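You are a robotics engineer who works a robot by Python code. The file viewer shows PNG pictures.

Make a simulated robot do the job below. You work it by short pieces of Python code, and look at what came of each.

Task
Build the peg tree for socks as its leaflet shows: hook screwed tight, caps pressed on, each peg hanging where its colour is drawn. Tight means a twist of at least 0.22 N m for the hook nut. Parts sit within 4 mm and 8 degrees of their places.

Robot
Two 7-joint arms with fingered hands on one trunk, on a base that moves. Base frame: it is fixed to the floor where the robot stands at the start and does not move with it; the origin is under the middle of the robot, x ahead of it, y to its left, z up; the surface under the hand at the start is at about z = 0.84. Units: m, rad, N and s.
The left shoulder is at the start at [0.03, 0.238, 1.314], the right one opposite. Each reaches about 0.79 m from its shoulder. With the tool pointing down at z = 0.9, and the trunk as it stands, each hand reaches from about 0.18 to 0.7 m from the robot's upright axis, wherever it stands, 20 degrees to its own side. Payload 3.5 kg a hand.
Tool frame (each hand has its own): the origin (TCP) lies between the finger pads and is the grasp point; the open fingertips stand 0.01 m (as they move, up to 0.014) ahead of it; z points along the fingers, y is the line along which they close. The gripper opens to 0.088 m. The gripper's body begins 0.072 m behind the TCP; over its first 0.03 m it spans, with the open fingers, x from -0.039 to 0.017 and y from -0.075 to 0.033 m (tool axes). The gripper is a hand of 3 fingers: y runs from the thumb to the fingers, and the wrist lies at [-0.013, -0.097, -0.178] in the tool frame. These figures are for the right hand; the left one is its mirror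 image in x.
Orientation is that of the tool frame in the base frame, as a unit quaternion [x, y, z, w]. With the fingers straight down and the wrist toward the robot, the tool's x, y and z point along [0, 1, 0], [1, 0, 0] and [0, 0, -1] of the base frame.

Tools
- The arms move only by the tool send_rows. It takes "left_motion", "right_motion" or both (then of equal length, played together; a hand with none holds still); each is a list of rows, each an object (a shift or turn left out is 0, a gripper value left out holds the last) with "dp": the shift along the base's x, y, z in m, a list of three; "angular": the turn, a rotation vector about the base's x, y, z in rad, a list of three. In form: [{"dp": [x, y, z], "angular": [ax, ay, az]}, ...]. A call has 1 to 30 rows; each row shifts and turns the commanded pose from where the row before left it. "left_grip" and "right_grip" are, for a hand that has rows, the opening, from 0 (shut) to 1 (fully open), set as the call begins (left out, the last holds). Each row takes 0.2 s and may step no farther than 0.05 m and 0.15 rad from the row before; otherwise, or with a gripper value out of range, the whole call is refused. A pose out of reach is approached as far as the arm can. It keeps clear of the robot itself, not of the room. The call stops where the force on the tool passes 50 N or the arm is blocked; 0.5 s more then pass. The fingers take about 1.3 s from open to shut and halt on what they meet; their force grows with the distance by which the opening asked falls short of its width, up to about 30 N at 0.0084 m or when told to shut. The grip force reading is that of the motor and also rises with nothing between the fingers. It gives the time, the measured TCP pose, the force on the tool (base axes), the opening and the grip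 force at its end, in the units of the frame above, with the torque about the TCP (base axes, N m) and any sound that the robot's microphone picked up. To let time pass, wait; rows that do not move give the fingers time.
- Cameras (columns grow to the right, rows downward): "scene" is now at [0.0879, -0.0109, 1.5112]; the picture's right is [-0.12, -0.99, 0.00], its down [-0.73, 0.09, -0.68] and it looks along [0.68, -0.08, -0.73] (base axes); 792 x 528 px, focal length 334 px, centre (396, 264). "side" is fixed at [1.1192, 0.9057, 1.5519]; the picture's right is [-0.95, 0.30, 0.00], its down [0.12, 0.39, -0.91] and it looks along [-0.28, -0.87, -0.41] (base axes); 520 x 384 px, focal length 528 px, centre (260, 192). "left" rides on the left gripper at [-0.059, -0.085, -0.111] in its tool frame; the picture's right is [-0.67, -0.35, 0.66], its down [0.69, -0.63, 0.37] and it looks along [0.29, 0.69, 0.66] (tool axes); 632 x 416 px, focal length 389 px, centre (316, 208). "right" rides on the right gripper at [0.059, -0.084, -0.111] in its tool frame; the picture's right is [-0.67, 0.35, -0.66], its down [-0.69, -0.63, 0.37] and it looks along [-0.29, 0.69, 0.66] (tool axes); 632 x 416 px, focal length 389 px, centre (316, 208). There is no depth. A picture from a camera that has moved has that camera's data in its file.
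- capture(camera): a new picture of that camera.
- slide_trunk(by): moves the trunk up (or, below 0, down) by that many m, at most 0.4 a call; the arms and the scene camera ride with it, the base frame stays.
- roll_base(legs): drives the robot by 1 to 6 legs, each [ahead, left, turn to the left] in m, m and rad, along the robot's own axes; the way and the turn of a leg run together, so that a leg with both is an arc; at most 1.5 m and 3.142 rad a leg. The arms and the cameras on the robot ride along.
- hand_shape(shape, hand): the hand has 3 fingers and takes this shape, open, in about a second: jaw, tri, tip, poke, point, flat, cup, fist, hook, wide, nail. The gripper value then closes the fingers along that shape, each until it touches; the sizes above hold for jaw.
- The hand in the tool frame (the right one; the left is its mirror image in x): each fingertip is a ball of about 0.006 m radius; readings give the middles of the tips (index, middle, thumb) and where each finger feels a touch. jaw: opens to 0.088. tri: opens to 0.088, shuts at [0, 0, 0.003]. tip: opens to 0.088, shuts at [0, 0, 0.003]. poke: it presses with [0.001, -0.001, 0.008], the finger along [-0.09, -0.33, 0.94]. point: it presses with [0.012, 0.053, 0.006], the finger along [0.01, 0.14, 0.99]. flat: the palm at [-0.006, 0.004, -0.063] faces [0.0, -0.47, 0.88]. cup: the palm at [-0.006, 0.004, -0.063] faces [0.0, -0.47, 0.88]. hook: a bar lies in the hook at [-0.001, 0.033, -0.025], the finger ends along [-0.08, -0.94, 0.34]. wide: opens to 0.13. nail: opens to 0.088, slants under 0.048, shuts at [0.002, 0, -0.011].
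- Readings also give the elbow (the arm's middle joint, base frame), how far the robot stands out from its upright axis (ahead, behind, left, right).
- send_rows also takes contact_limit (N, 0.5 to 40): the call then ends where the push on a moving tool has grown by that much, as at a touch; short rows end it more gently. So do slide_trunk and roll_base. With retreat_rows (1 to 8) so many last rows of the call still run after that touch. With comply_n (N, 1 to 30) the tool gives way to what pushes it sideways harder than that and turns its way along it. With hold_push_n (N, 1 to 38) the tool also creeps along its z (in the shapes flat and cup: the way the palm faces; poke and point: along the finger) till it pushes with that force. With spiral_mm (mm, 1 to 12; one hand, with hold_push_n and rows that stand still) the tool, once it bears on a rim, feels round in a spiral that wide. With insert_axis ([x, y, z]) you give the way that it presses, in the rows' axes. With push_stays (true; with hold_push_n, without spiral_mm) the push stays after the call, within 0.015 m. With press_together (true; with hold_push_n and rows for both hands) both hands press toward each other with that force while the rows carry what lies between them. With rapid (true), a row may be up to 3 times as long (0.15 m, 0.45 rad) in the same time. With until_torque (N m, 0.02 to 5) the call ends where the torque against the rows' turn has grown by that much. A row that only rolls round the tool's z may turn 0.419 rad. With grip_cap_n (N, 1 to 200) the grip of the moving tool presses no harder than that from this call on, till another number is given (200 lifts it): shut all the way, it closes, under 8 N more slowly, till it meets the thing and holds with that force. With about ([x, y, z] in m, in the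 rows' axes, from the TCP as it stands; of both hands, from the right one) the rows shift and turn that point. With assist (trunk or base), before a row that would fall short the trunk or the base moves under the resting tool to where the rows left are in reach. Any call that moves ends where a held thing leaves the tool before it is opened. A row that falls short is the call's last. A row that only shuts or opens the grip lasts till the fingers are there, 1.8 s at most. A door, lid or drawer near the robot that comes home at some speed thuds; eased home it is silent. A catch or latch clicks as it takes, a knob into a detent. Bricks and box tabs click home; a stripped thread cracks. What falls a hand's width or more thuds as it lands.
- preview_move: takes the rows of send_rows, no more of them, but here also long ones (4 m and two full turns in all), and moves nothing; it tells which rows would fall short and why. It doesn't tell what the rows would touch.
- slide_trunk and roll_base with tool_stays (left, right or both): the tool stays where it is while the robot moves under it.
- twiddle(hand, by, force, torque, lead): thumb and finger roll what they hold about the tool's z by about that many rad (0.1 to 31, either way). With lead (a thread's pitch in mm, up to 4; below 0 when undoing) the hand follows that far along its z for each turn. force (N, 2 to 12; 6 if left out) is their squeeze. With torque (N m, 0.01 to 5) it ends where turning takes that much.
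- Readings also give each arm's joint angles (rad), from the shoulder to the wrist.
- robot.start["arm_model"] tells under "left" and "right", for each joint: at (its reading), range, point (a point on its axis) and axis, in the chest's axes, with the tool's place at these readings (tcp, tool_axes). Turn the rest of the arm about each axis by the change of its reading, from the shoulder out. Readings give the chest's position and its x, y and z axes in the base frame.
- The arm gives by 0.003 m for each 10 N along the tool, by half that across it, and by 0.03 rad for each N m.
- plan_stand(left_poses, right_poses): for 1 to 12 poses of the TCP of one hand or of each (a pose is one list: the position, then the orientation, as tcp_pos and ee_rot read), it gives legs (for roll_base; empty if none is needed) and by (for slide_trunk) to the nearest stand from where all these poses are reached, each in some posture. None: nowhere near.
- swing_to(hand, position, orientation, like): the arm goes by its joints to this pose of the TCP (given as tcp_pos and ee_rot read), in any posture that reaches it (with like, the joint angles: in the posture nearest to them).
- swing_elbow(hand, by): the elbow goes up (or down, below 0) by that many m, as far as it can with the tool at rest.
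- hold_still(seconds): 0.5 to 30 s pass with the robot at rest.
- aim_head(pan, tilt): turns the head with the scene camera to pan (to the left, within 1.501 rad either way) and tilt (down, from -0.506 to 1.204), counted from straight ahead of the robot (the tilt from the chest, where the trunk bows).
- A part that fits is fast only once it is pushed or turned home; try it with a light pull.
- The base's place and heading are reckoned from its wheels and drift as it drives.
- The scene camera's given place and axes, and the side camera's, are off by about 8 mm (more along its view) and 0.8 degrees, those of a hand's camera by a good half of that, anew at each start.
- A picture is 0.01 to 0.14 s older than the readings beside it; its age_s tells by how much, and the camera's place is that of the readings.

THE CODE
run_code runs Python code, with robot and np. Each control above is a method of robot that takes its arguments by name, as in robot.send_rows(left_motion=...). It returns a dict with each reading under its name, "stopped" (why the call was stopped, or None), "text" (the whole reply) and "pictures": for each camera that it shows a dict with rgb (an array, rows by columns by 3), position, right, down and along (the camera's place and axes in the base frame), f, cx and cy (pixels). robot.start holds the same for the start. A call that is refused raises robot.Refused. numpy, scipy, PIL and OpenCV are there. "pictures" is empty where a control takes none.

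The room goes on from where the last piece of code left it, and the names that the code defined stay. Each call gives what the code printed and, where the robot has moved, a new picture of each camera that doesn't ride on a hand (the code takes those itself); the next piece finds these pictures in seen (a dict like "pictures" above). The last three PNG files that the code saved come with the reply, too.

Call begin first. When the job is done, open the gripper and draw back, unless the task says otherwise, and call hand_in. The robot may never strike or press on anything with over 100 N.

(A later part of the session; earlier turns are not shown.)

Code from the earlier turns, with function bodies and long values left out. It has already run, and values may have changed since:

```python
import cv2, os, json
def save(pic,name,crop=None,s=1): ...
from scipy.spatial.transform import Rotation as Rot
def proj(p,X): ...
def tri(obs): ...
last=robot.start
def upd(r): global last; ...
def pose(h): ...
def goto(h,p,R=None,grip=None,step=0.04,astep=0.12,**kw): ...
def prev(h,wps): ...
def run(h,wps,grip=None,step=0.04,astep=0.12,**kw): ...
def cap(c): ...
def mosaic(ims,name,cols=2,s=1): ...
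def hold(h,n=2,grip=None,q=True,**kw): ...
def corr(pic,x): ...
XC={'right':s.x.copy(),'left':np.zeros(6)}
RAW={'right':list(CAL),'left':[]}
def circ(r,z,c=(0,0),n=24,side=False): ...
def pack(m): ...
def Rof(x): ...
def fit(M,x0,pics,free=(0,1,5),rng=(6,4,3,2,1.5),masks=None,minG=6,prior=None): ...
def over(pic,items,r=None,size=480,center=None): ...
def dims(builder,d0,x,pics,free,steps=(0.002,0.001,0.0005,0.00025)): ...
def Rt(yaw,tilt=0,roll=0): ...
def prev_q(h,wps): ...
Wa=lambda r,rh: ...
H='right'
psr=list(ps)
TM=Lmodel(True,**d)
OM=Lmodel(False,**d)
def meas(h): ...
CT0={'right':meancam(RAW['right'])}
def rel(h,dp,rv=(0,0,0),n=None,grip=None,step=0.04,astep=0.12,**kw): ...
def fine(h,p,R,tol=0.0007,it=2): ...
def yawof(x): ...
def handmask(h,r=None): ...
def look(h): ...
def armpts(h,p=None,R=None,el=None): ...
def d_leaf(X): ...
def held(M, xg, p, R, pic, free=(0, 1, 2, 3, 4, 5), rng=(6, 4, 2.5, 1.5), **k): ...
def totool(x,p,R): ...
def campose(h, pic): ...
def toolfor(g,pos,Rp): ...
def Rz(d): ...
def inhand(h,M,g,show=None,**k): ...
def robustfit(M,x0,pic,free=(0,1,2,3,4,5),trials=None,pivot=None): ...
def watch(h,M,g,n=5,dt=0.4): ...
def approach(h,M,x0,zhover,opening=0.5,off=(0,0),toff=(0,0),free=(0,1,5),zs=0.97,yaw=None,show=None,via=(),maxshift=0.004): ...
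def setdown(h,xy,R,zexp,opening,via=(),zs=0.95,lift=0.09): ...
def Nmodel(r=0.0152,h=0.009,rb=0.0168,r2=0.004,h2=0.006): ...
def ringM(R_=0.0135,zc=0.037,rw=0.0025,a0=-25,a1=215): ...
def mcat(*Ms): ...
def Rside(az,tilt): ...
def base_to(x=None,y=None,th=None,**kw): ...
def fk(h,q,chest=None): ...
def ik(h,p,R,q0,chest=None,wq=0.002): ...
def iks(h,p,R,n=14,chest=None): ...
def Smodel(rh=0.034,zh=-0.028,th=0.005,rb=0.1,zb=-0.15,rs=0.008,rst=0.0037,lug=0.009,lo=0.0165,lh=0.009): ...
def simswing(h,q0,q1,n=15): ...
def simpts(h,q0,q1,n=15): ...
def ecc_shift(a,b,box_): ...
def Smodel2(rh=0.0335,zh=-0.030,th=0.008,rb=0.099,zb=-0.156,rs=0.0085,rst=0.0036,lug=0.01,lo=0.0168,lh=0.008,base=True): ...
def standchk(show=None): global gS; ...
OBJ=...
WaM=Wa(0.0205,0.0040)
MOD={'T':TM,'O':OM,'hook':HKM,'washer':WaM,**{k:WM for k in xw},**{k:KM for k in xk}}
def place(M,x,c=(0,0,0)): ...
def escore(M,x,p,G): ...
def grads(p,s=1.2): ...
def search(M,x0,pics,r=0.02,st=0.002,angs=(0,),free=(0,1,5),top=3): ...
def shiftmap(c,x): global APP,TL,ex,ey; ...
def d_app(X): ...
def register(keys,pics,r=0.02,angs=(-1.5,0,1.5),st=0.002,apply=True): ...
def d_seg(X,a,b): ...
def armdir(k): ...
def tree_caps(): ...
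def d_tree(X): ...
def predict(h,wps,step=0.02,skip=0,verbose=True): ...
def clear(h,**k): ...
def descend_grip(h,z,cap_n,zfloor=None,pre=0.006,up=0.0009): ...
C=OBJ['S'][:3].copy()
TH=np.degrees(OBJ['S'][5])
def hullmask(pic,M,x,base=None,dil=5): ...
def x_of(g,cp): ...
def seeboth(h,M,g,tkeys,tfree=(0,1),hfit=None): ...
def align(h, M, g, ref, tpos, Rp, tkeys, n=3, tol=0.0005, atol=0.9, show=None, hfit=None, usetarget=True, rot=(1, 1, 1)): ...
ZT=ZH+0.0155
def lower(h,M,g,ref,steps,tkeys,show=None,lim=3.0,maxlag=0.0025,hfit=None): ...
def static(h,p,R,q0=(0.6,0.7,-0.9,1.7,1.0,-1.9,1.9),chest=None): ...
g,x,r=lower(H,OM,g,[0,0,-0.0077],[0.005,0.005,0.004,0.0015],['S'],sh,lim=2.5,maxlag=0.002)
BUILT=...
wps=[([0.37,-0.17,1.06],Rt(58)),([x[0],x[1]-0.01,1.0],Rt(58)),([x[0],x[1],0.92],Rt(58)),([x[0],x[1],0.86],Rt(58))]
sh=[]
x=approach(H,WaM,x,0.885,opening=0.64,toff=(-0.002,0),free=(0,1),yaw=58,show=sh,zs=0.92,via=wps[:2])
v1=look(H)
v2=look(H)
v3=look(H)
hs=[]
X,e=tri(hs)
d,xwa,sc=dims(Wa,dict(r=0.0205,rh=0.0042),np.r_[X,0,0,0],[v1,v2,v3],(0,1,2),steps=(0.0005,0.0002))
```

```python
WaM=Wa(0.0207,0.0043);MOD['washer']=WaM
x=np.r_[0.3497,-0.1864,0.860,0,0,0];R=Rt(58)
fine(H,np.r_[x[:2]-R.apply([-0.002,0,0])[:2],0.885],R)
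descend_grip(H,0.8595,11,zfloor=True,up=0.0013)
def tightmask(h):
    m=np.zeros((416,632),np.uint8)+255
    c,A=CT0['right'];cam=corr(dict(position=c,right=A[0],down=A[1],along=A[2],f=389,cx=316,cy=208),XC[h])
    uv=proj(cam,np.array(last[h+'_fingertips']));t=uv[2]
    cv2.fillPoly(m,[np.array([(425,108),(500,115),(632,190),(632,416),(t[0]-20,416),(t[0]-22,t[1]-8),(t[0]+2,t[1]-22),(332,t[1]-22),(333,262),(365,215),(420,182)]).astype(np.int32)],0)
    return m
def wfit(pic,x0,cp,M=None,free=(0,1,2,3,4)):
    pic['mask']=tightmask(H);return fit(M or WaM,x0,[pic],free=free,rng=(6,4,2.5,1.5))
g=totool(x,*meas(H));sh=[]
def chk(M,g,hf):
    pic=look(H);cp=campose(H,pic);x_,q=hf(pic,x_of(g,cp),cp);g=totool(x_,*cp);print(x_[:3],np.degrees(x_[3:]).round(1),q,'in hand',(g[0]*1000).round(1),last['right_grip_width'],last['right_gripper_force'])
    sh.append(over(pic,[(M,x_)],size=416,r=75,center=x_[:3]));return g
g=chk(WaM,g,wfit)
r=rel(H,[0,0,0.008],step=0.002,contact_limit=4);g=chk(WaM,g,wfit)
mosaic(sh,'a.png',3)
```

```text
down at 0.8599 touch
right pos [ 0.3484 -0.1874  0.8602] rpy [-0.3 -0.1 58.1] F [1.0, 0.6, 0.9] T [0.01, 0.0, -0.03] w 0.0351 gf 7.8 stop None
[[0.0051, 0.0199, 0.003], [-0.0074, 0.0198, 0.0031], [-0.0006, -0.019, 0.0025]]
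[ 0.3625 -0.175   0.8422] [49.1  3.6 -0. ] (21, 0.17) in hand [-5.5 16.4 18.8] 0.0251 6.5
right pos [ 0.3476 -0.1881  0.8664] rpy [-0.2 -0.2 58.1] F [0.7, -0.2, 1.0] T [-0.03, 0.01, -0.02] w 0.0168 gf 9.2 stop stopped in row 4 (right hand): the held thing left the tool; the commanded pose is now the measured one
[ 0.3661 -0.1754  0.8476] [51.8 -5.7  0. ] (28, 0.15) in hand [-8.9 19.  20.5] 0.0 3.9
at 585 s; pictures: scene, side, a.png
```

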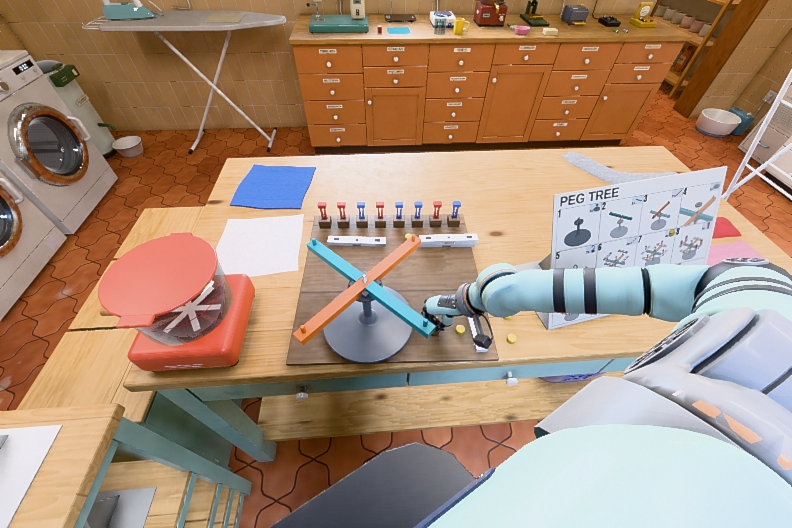

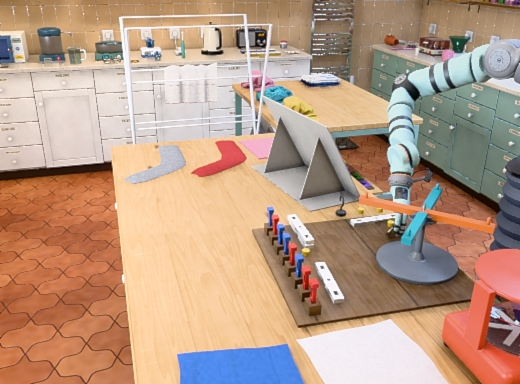

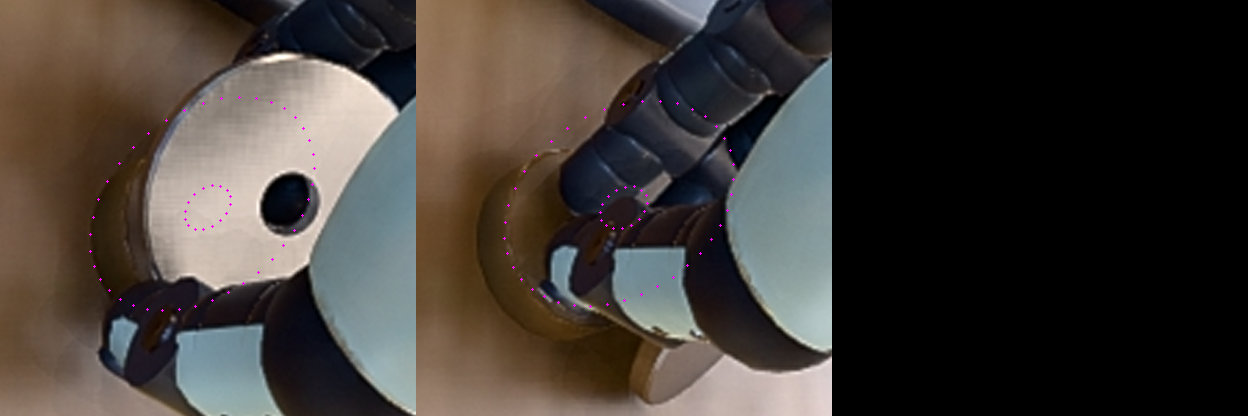

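```python
print(last['text'][-900:])
a=look(H)
r=rel(H,[0,0,0.05],step=0.004,contact_limit=3)
hold(H,2,0.64)
b=look(H)
mosaic([a,b],'a.png',2,1.4)
save(cap('scene'),'b.png',(380,270,520,380),6)
```

```text
[-0.1704, 0.4755, 1.3665]
right_tcp_pos: [0.3476, -0.1884, 0.8669]
right_ee_rot: [0.275, 0.961, 0.001, 0.002]
right_force: [-0.3, 0.1, 1.0]
right_mean force: [-0.05, -0.03, 0.05]
right_ft_torque: [0.02, -0.01, 0.01]
right_grip_width: 0.0
right_gripper_force: 3.9
right_shape: jaw
right_fingertips: [[0.0056, 0.006, 0.0031], [-0.0092, 0.0051, 0.0027], [0.0009, -0.0049, 0.0022]]
right_touch: [[0.0004, 0.0036, 0.0058], -, -]
right_joint angles: [0.093, 1.211, -0.747, 1.937, 0.937, -0.579, 0.368]
right_elbow: [0.1754, -0.4959, 1.1836]
right joints allow a turn about the tool's z of: [2.269, -0.175]
trunk travel left (down, up): [-0.378, 0.077]
robot x, y, heading: [-0.0931, -0.0498, 0.437]
stands out: [0.465, 0.262, 0.575, 0.588]
chest position: [-0.1129, -0.0616, 1.3029]
chest axes: [[0.9051, 0.4248, -0.0183], [-0.4249, 0.9052, 0.0001], [0.0166, 0.0077, 0.9998]]
head pan, tilt: [-0.55, 0.85]
right pos [ 0.3477 -0.1871  0.916 ] rpy [-0.3 -0.1 58.1] F [-0.6, -0.3, -0.6] T [0.03, 0.05, -0.01] w 0.0 gf 11.3 stop None
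at 590 s; pictures: scene, side, a.png, b.png
```

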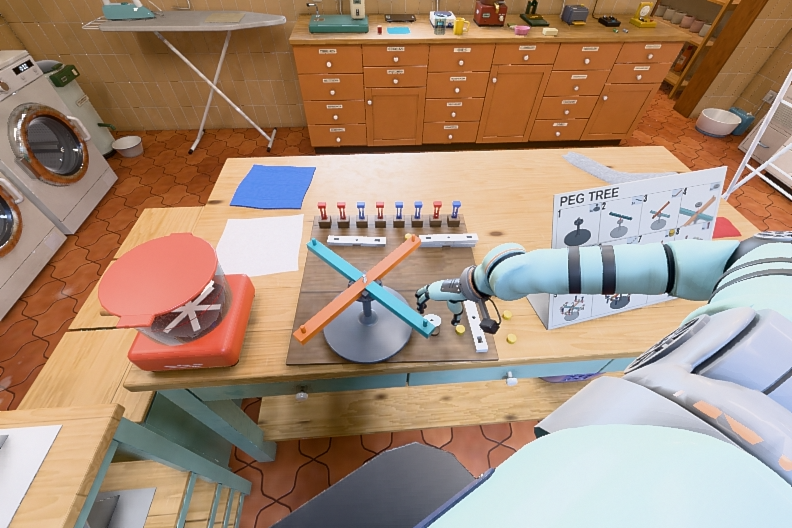

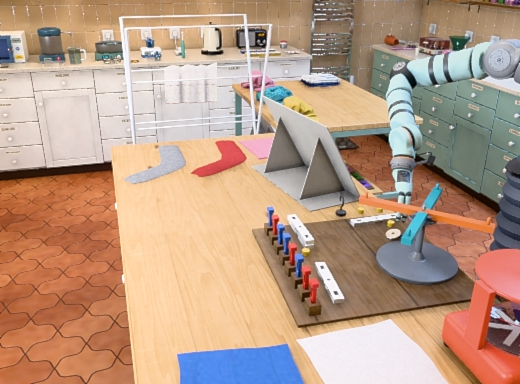

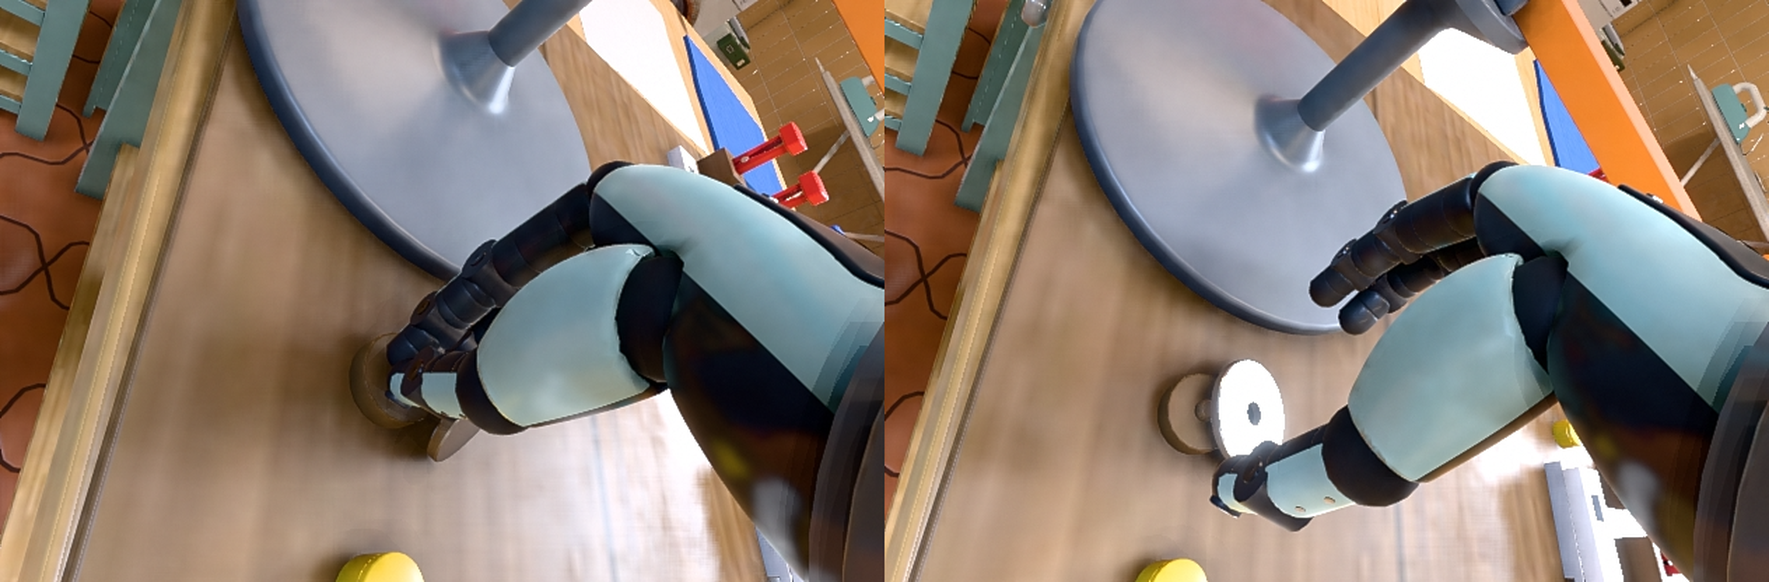

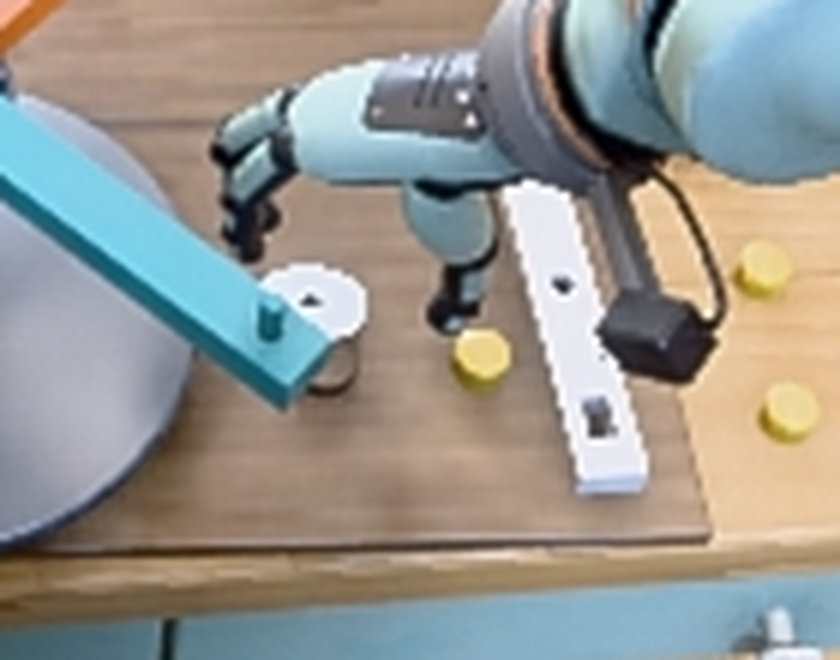

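```python
v1=look(H)
rel(H,[0.045,-0.04,0.0],q=True);v2=look(H)
wps=[([0.40,-0.225,0.90],Rt(95,-8))];predict(H,wps);run(H,wps,q=True);v3=look(H);print(clear(H))
def big(pic,X,r=60,size=600):
    return over(pic,[(pack(circ(0.0001,0,n=2)),np.r_[X,0,0,0])],r=r,size=size,center=X)
X0=np.array([0.372,-0.185,0.856])
mosaic([big(v,X0) for v in(v1,v2,v3)],'a.png',3)
for v in(v1,v2,v3): print(proj(v,X0))
```

```text
to [ 0.4   -0.225  0.9  ] tree 0.051 (1) leaf 0.036 app 0.382 margin 0.55 err 0.0001 elbow [ 0.19 -0.48  1.18]
tree 0.059 leaf 0.037 app 0.382 elbow [0.2056, -0.4782, 1.1924]
[266.3185 298.7112]
[189.8475 209.6079]
[236.8153 208.6654]
at 594 s; pictures: scene, side, a.png
```

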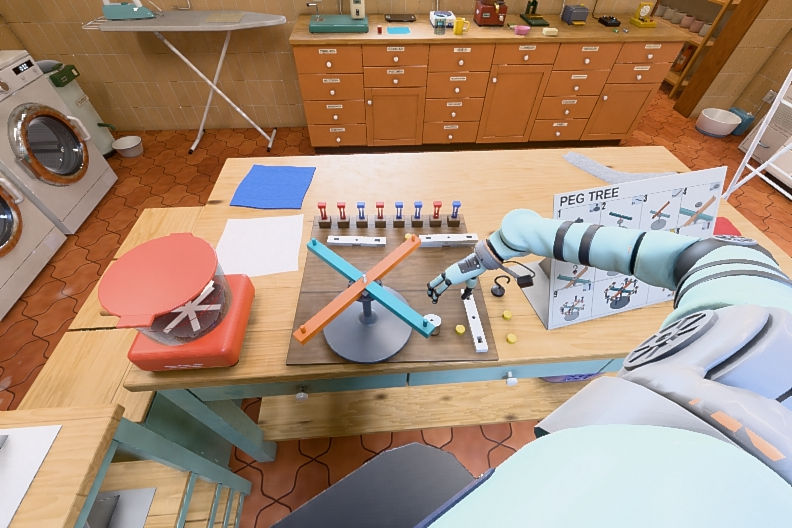

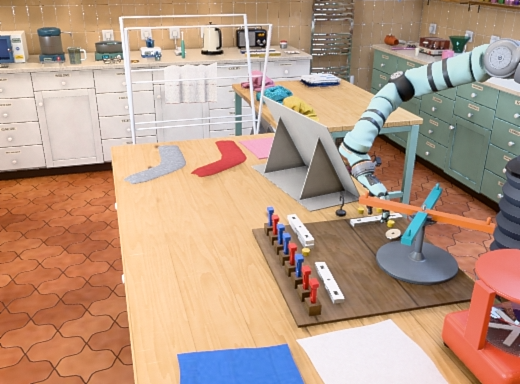

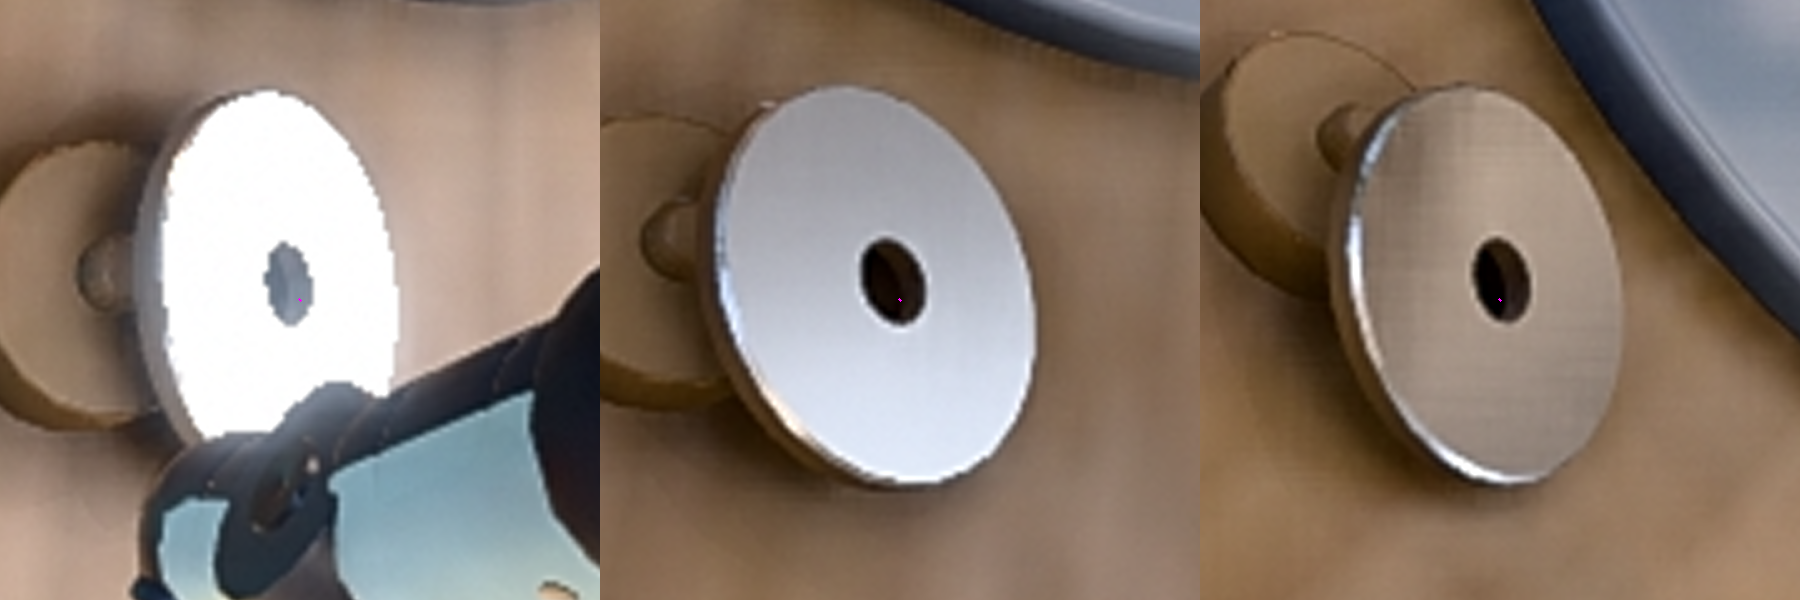

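```python
def frombig(pic,X,u,v,r=60,size=600): return proj(pic,X)+(np.array([u,v])-size/2)*2*r/size
X,e=tri([(v1,*frombig(v1,X0,289,283)),(v2,*frombig(v2,X0,294,281)),(v3,*frombig(v3,X0,302,280))]);print(X,e)
def Wa2(r=0.0207,rh=0.0043,t=0.004): return pack(circ(r,0,n=48)+circ(rh,0,n=16)+circ(r+0.0003,-t,n=48,side=True))
best=None
for tl in(12,18,24):
    y,q=fit(Wa2(),np.r_[X,0,np.radians(tl),0],[v2,v3],free=(0,1,2,3,4),rng=(6,4,2.5,1.5));print(y[:3],np.degrees(y[3:5]),q)
    if best is None or q[1]<best[1][1]: best=(y,q)
d,xwa,sc=dims(Wa2,dict(r=0.0207,rh=0.0043,t=0.004),best[0],[v2,v3],(0,1,2,3,4),steps=(0.0005,0.0002));print(d,xwa[:3],np.degrees(xwa[3:5]))
def Ped(r=0.017,h=0.007,rp=0.0033): return pack(circ(r,0,n=48)+circ(r,-h,n=48,side=True)+circ(rp,0,n=12,side=True))
mks=[hullmask(v,Wa2(**d),xwa,dil=2) for v in(v1,v2,v3)]
vs=[dict(v,mask=m) for v,m in zip((v1,v2,v3),mks)]
y,q=search(Ped(),[0.3497,-0.1864,0.8555,0,0,0],vs,r=0.002,st=0.001,free=(0,1,2))
d2,xp,sc=dims(Ped,dict(r=0.017,h=0.007),y,vs,(0,1,2),steps=(0.001,0.0003));print(d2,xp)
mosaic([over(v,[(Wa2(**d),xwa),(Ped(**d2),xp)],size=500) for v in(v1,v2,v3)],'a.png',3)
```

```text
[ 0.3707 -0.1833  0.8564] [array([ 0.6, -0.1]), array([-0.6, -0.1]), array([-0.1,  0.2])]
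[ 0.3708 -0.1834  0.8566] [ 0.4406 19.5224] (171, 0.19)
[ 0.3709 -0.1834  0.8566] [ 0.5646 19.7621] (171, 0.19)
[ 0.3709 -0.1834  0.8566] [ 0.6787 19.6229] (174, 0.2)
{'r': 0.0202, 'rh': 0.0043, 't': 0.0038} [ 0.3706 -0.184   0.8573] [ 1.7757 18.6546]
{'r': 0.018, 'h': 0.006} [ 0.3536 -0.188   0.8538  0.      0.      0.    ]
at 594 s; pictures: a.png
```

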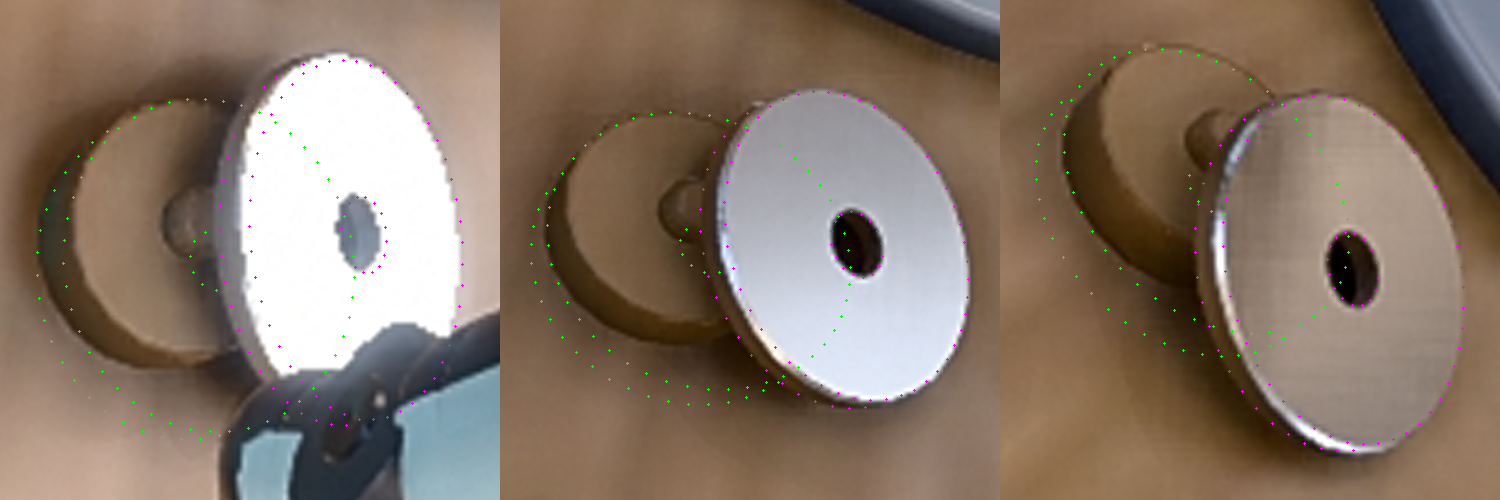

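```python
WaM=Wa2(r=0.0205,rh=0.0043,t=0.0038);MOD['washer']=WaM
xwa=np.r_[0.3707,-0.1837,0.857,np.radians([0.8,19.2,0])]
Rw=Rof(xwa);RWg=Rw*Rt(98)
mid=xwa[:3]-Rw.apply([0,0,0.002])+[0,0,0.0014]
PW=mid-RWg.apply([-0.002,0,0.0025]);print(PW,[ (PW+RWg.apply(t)).round(4) for t in([0.005,0.031,0.003],[-0.009,0.031,0.003],[0,-0.031,0.002])])
wps=[(PW+[0,0,0.045],RWg),(PW+[0,0,0.02],RWg)]
predict(H,wps+[(PW,RWg)]);prev(H,wps+[(PW,RWg)])
run(H,wps,grip=0.575,step=0.015,astep=0.08);fine(H,PW+[0,0,0.02],RWg);print(clear(H))
pic=look(H);pic['mask']=tightmask(H);y,q=fit(WaM,xwa,[pic],free=(0,1),rng=(6,4,2,1.5));print(y,q)
mosaic([pic,over(pic,[(WaM,y)],size=416)],'a.png',2)
```

```text
[ 0.369  -0.184   0.8595] [array([ 0.3594, -0.1539,  0.8601]), array([ 0.3725, -0.152 ,  0.8556]), array([ 0.3723, -0.2147,  0.8558])]
  to [ 0.369 -0.184  0.905] tree 0.033 (3) leaf 0.062 app 0.339 margin 0.40 err 0.0000 elbow [ 0.25 -0.44  1.19]
  to [ 0.369 -0.184  0.88 ] tree 0.037 (3) leaf 0.085 app 0.339 margin 0.42 err 0.0000 elbow [ 0.24 -0.43  1.17]
  to [ 0.369 -0.184  0.86 ] tree 0.045 (3) leaf 0.085 app 0.339 margin 0.43 err 0.0000 elbow [ 0.24 -0.42  1.16]
every row is in reach
right fingertips at the last pose, as now bent (base frame): [[0.358, -0.15, 0.859], [0.371, -0.148, 0.855], [0.372, -0.218, 0.854]]
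right pos [ 0.3673 -0.1831  0.8776] rpy [19.2 -3.5 97.3] F [0.3, 0.6, -0.4] T [-0.01, 0.04, -0.02] w 0.0509 gf 0.0 stop None
tree 0.037 leaf 0.086 app 0.339 elbow [0.241, -0.4282, 1.1735]
[ 0.3693 -0.1819  0.857   0.014   0.3351  0.    ] (59, 0.24)
at 597 s; pictures: scene, side, a.png
```

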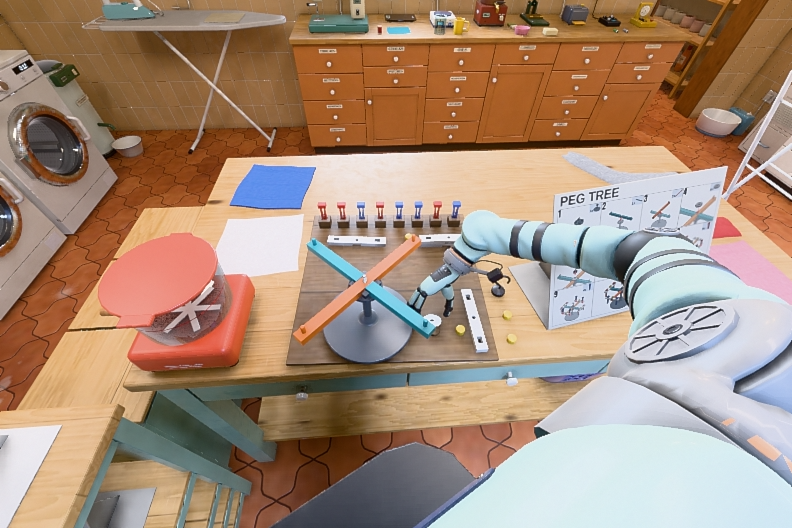

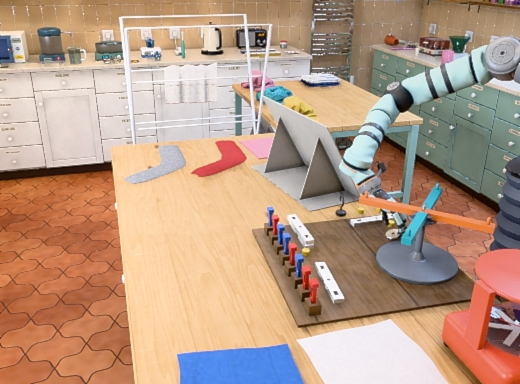

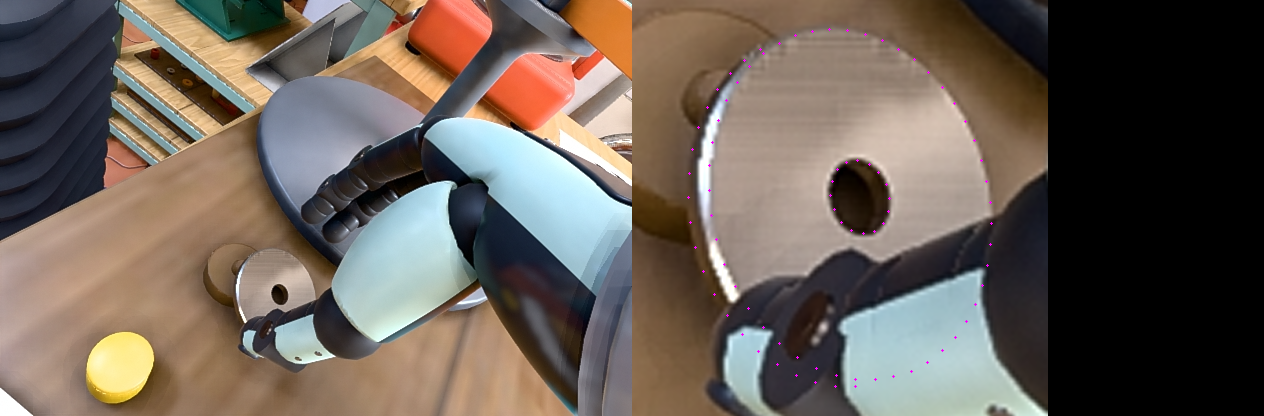

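```python
rel(H,[-0.001,0.0005,0],q=True)
r=rel(H,[0,0,-0.013],step=0.003,contact_limit=2.5,q=True);print(r['stopped'],r.get('right_touch'))
if not r['stopped']:
    r=rel(H,[0,0,-0.009],step=0.0012,contact_limit=2.0,q=True);print(r['stopped'],r.get('right_touch'))
print(meas(H)[0],PW)
rel(H,[0,0,0.0006],q=True)
g=totool(np.r_[0.3695,-0.1833,0.8578,xwa[3:]],*meas(H));sh=[]
g=chk(WaM,g,wfit);print(last.get('right_touch'),last['right_fingertips'])
mosaic([RAW[H][-1]]+sh,'a.png',2)
```

```text
None None
stopped in row 8 (right hand): the force on the tool changed by as much as was asked; the commanded pose now lies on the row's line, as far along as the tool got None
[ 0.3681 -0.1829  0.8617] [ 0.369  -0.184   0.8595]
[ 0.3702 -0.1857  0.859 ] [ 1.3 17.2 -0.2] (52, 0.22) in hand [-2.  -3.6  1.4] 0.0511 0.1
None [[0.0051, 0.0311, 0.0034], [-0.0087, 0.0309, 0.0032], [-0.0002, -0.032, 0.0023]]
at 602 s; pictures: scene, side, a.png
```

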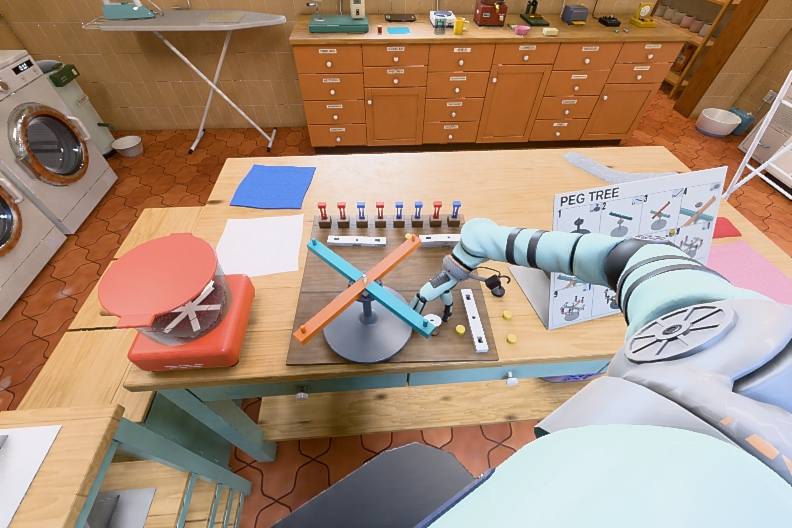

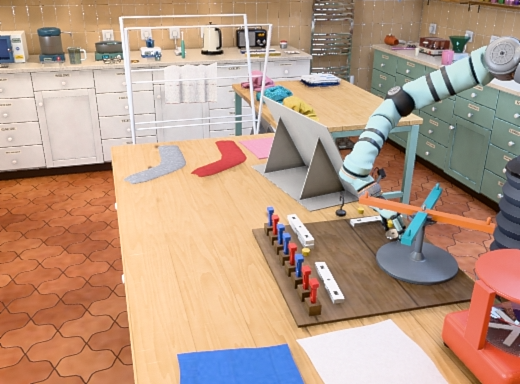

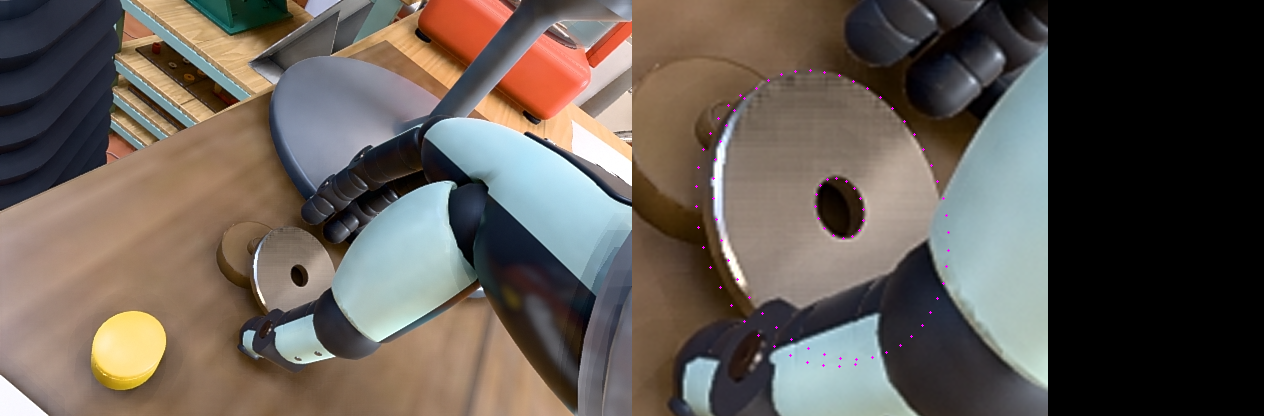

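```python
rel(H,[0,0,-0.0005],q=True)
sh=[]
r=hold(H,2,0.0,q=False,grip_cap_n=3);print(r.get('right_touch'),r['right_fingertips'])
g=chk(WaM,g,wfit);print(last.get('right_touch'),last['right_fingertips'])
hold(H,3)
g=chk(WaM,g,wfit);print(last.get('right_touch'),last['right_fingertips'])
mosaic(sh,'a.png',2)
```

```text
right pos [ 0.3685 -0.1823  0.8614] rpy [18.7 -3.5 97.6] F [0.4, 0.0, 0.7] T [-0.02, 0.02, 0.02] w 0.0345 gf 3.4 stop None
[[0.0029, 0.0182, 0.0027], [-0.0082, 0.0173, 0.0032], [-0.0008, -0.0218, 0.0021]] [[0.0052, 0.0202, 0.0025], [-0.0095, 0.0222, 0.0034], [0.0001, -0.0246, 0.0021]]
[ 0.3716 -0.1851  0.8591] [ 1.2 15.6 -0.1] (49, 0.21) in hand [-3.5 -2.3  1.6] 0.0342 3.3
[[0.003, 0.0178, 0.0027], [-0.0081, 0.0167, 0.0023], [-0.0008, -0.021, 0.0025]] [[0.0052, 0.0202, 0.0025], [-0.0095, 0.0222, 0.0034], [0.0001, -0.0246, 0.0021]]
[ 0.3716 -0.1851  0.8593] [ 0.9 15.6 -0.1] (49, 0.15) in hand [-3.4 -2.3  1.5] 0.0342 2.9
[[0.003, 0.0185, 0.0031], [-0.0082, 0.016, 0.0024], [-0.0005, -0.0213, 0.0033]] [[0.0052, 0.0202, 0.0025], [-0.0095, 0.0222, 0.0034], [0.0001, -0.0246, 0.0021]]
at 605 s; pictures: scene, side, a.png
```

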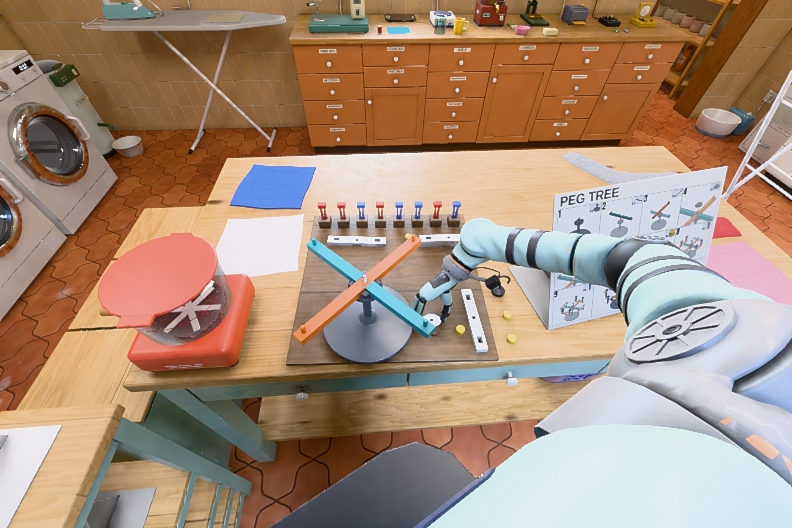

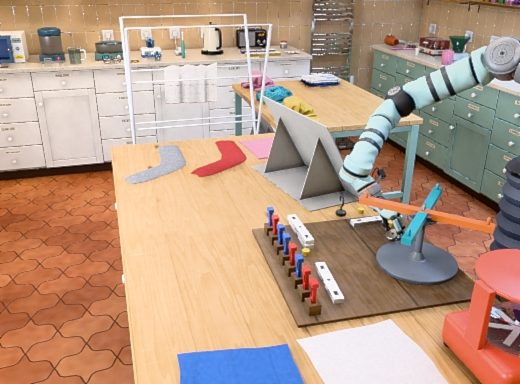

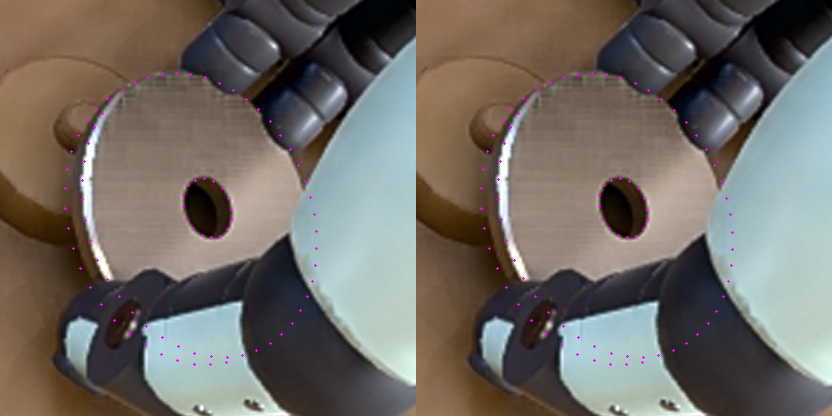

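```python
sh=[]
def wfit(pic,x0,cp,M=None,free=(0,1,2,3,4)):
    m=tightmask(H)
    for t in last['right_fingertips'][:2]:
        u,v=proj(pic,cp[0]+cp[1].apply(t));cv2.circle(m,(int(u),int(v)),19,0,-1)
    pic['mask']=m;return fit(M or WaM,x0,[pic],free=free,rng=(6,4,2.5,1.5))
r=rel(H,[0.002,0,0.012],step=0.003);g=chk(WaM,g,wfit)
p0,_=pose(H);r=goto(H,p0+[0.004,0,0.003],Rt(92),astep=0.06);g=chk(WaM,g,wfit)
upd(robot.hold_still(seconds=4));g=chk(WaM,g,wfit);print(last.get('right_touch'))
mosaic(sh,'a.png',3)
```

```text
right pos [ 0.3699 -0.1805  0.8746] rpy [18.7 -3.2 97.3] F [1.0, -0.3, 0.5] T [0.04, -0.04, -0.02] w 0.0339 gf 3.5 stop None
[ 0.3726 -0.1824  0.8686] [ 2.6 14.5 -0.1] (42, 0.13) in hand [-3.6 -1.5  2.9] 0.0325 2.8
right pos [ 0.3741 -0.1824  0.8773] rpy [ 0.2  0.2 91.8] F [-0.1, 0.0, -0.6] T [0.04, 0.0, -0.01] w 0.0324 gf 3.3 stop None
[ 0.3779 -0.1828  0.8712] [ 3.  -4.1 -6.2] (41, 0.22) in hand [-4.5 -0.3  4.6] 0.0324 3.1
[ 0.378  -0.1825  0.8712] [ 2.  -3.2 -6.2] (41, 0.21) in hand [-4.8  0.   4.5] 0.0332 3.0
[[0.0032, 0.0183, 0.0039], [-0.0083, 0.0178, 0.0033], [-0.0003, -0.02, 0.002]]
at 613 s; pictures: scene, side, a.png
```

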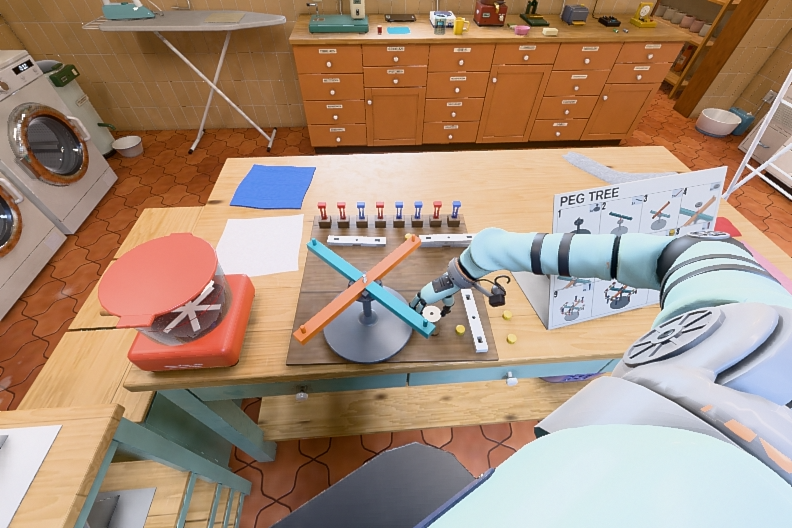

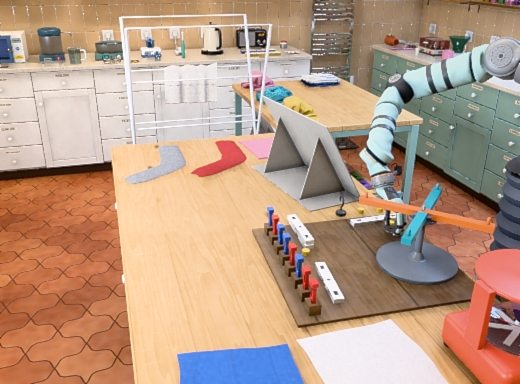

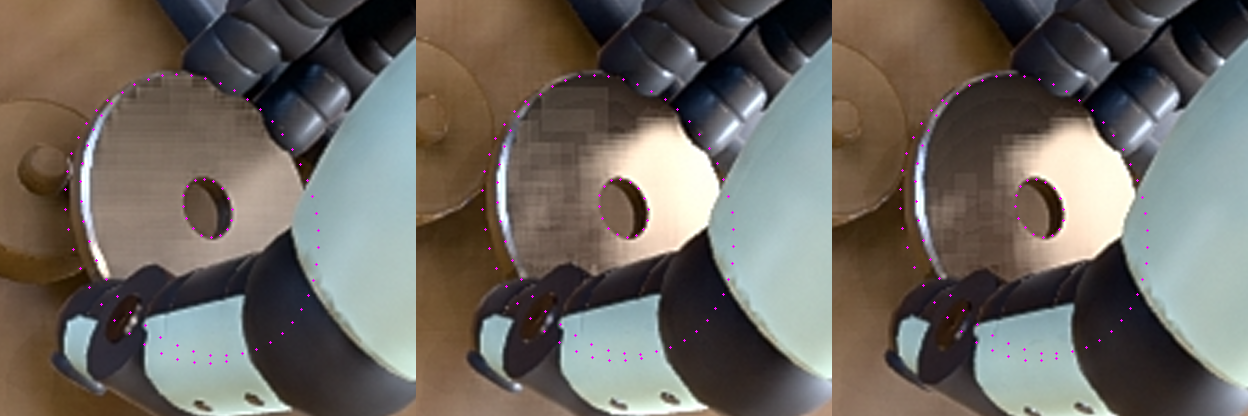

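```python
hole2=pack(circ(0.0043,0,n=24))
def wfit2(pic,x0,cp,zt=0.0032):
    # hole only, on a fixed plane of the tool
    x,q=fit(hole2,x0,[dict(pic,mask=None)],free=(0,1),rng=(5,3,1.5))
    o=pic['position'];d=x[:3]-o;ot=cp[1].inv().apply(o-cp[0]);dt=cp[1].inv().apply(d)
    x=x.copy();x[:3]=o+d*(zt-ot[2])/dt[2];return x,q
g=(np.array([-0.004,-0.0012,0.0032]),Rt(92).inv()*Rot.from_euler('xy',[1.5,-2],degrees=True))
MOD['X']=pack([e for e in zip(*mcat(place(TM,np.r_[0,0,0,0,0,OBJ['T'][5]]),place(OM,np.r_[0,0,0,0,0,OBJ['O'][5]]))) if np.hypot(*e[0][:2])>0.04]);OBJ['X']=np.r_[C[:2],0.995,0,0,0]
wps=[([0.376,-0.19,0.95],Rt(90)),([0.378,-0.19,1.04],Rt(89)),([C[0]-0.004,C[1]+0.001,1.04],Rt(89))]
predict(H,wps);assert 'fall short' not in prev_q(H,wps)
r=run(H,wps,step=0.012)
sh=[]
if not r['stopped']:
    g,x,e=align(H,WaM,g,[0,0,-0.0038],[C[0],C[1],1.016],Rz(0),['X','F'],show=sh,tol=0.0005,atol=99,hfit=wfit2,rot=(0,0,0))
    mosaic(sh,'a.png',2)
```

```text
to [ 0.376 -0.19   0.95 ] tree 0.032 (1) leaf 0.108 app 0.339 margin 0.66 err 0.0000 elbow [ 0.22 -0.49  1.24]
  to [ 0.378 -0.19   1.04 ] tree 0.038 (0) leaf 0.120 app 0.344 margin 0.52 err 0.0000 elbow [ 0.21 -0.5   1.3 ]
  to [ 0.38  -0.043  1.04 ] tree 0.028 (0) leaf 0.167 app 0.199 margin 0.51 err 0.0000 elbow [ 0.29 -0.41  1.24]
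right pos [ 0.3795 -0.0412  1.0401] rpy [-0.3 -0.1 88.9] F [0.6, -0.6, -0.4] T [-0.01, 0.0, 0.0] w 0.033 gf 3.3 stop None
  err mm [  0.8   0.9 -16.4] deg [-0.  0.  0.] held (26, 0.24) target [0.1 1.6] (171, 0.24) in hand [-4.5 -0.8  3.2]
  err mm [-0.1  0.5  0.1] deg [-0.  0.  0.] held (26, 0.22) target [0.7 2.3] (172, 0.23) in hand [-4.5 -0.8  3.2]
  err mm [-0.2  0.5 -0. ] deg [-0.  0.  0.] held (26, 0.24) target [0.8 2.2] (168, 0.17) in hand [-4.5 -0.9  3.2]
  err mm [-0.1 -0.6 -0.5] deg [-0.  0.  0.] held (26, 0.22) target [0.8 1. ] (171, 0.25) in hand [-4.5 -0.8  3.2]
at 622 s; pictures: scene, side, a.png
```

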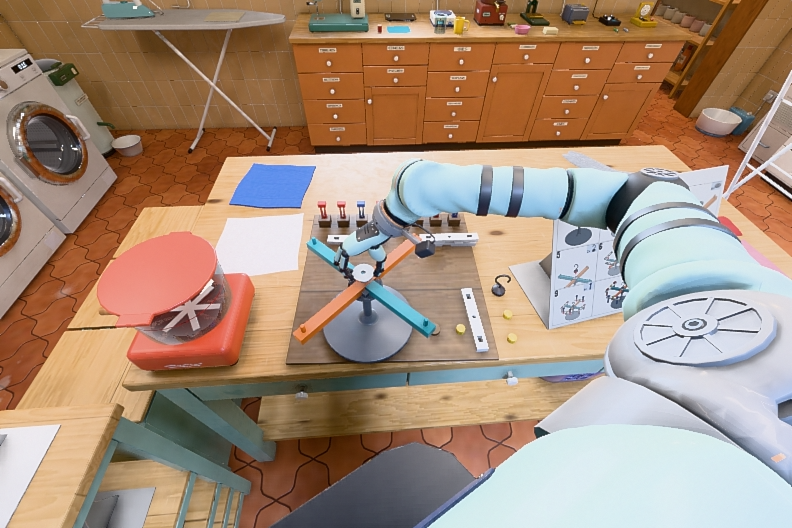

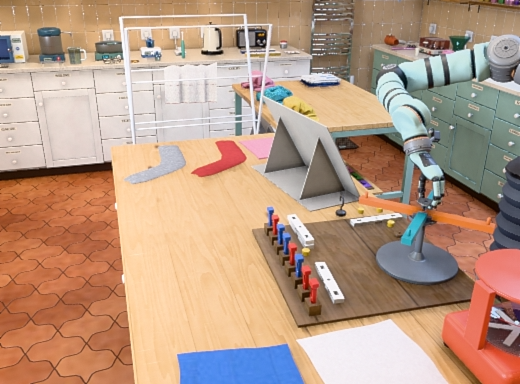

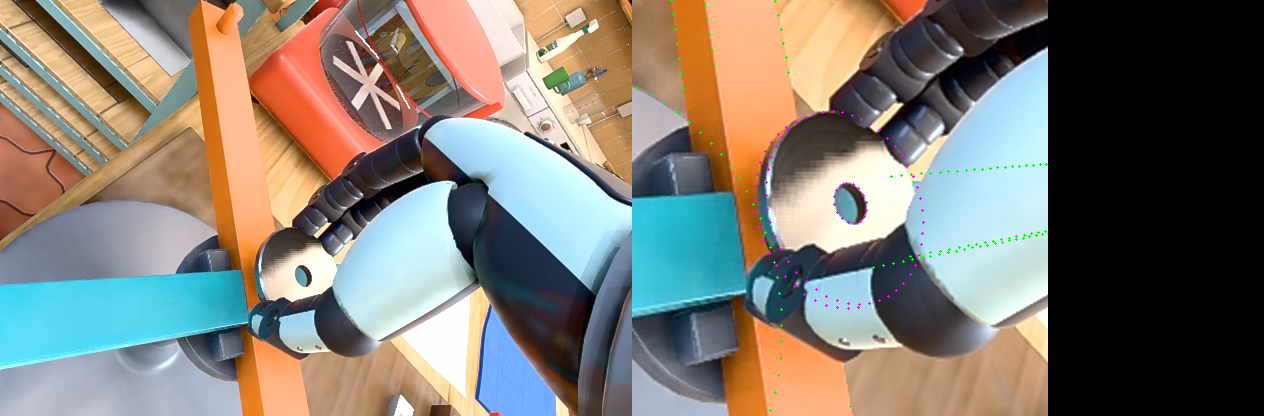

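```python
import inspect
print(pose(H), g)
```

```text
(array([ 0.3793, -0.0418,  1.0236]), Rotation.from_matrix(array([[-0.9998,  0.02  ,  0.006 ],
                            [ 0.02  ,  0.9998,  0.0039],
                            [-0.006 ,  0.0041, -1.    ]]))) (array([-0.0045, -0.0008,  0.0032]), Rotation.from_matrix(array([[-0.9988, -0.034 ,  0.0358],
                            [-0.0349,  0.9991, -0.0249],
                            [-0.0349, -0.0262, -0.999 ]])))
at 622 s; pictures: none, as the robot has not moved
```

```python
pic=look(H);cp=campose(H,pic)
x,q=wfit2(pic,x_of(g,cp),cp);print(x,q)
mosaic([pic,over(pic,[(WaM,x)],size=416,r=75,center=x[:3])],'a.png',2)
```

```text
[ 0.3846 -0.0426  1.0202  0.0277 -0.0422 -0.0534] (26, 0.24)
at 622 s; pictures: scene, side, a.png
```

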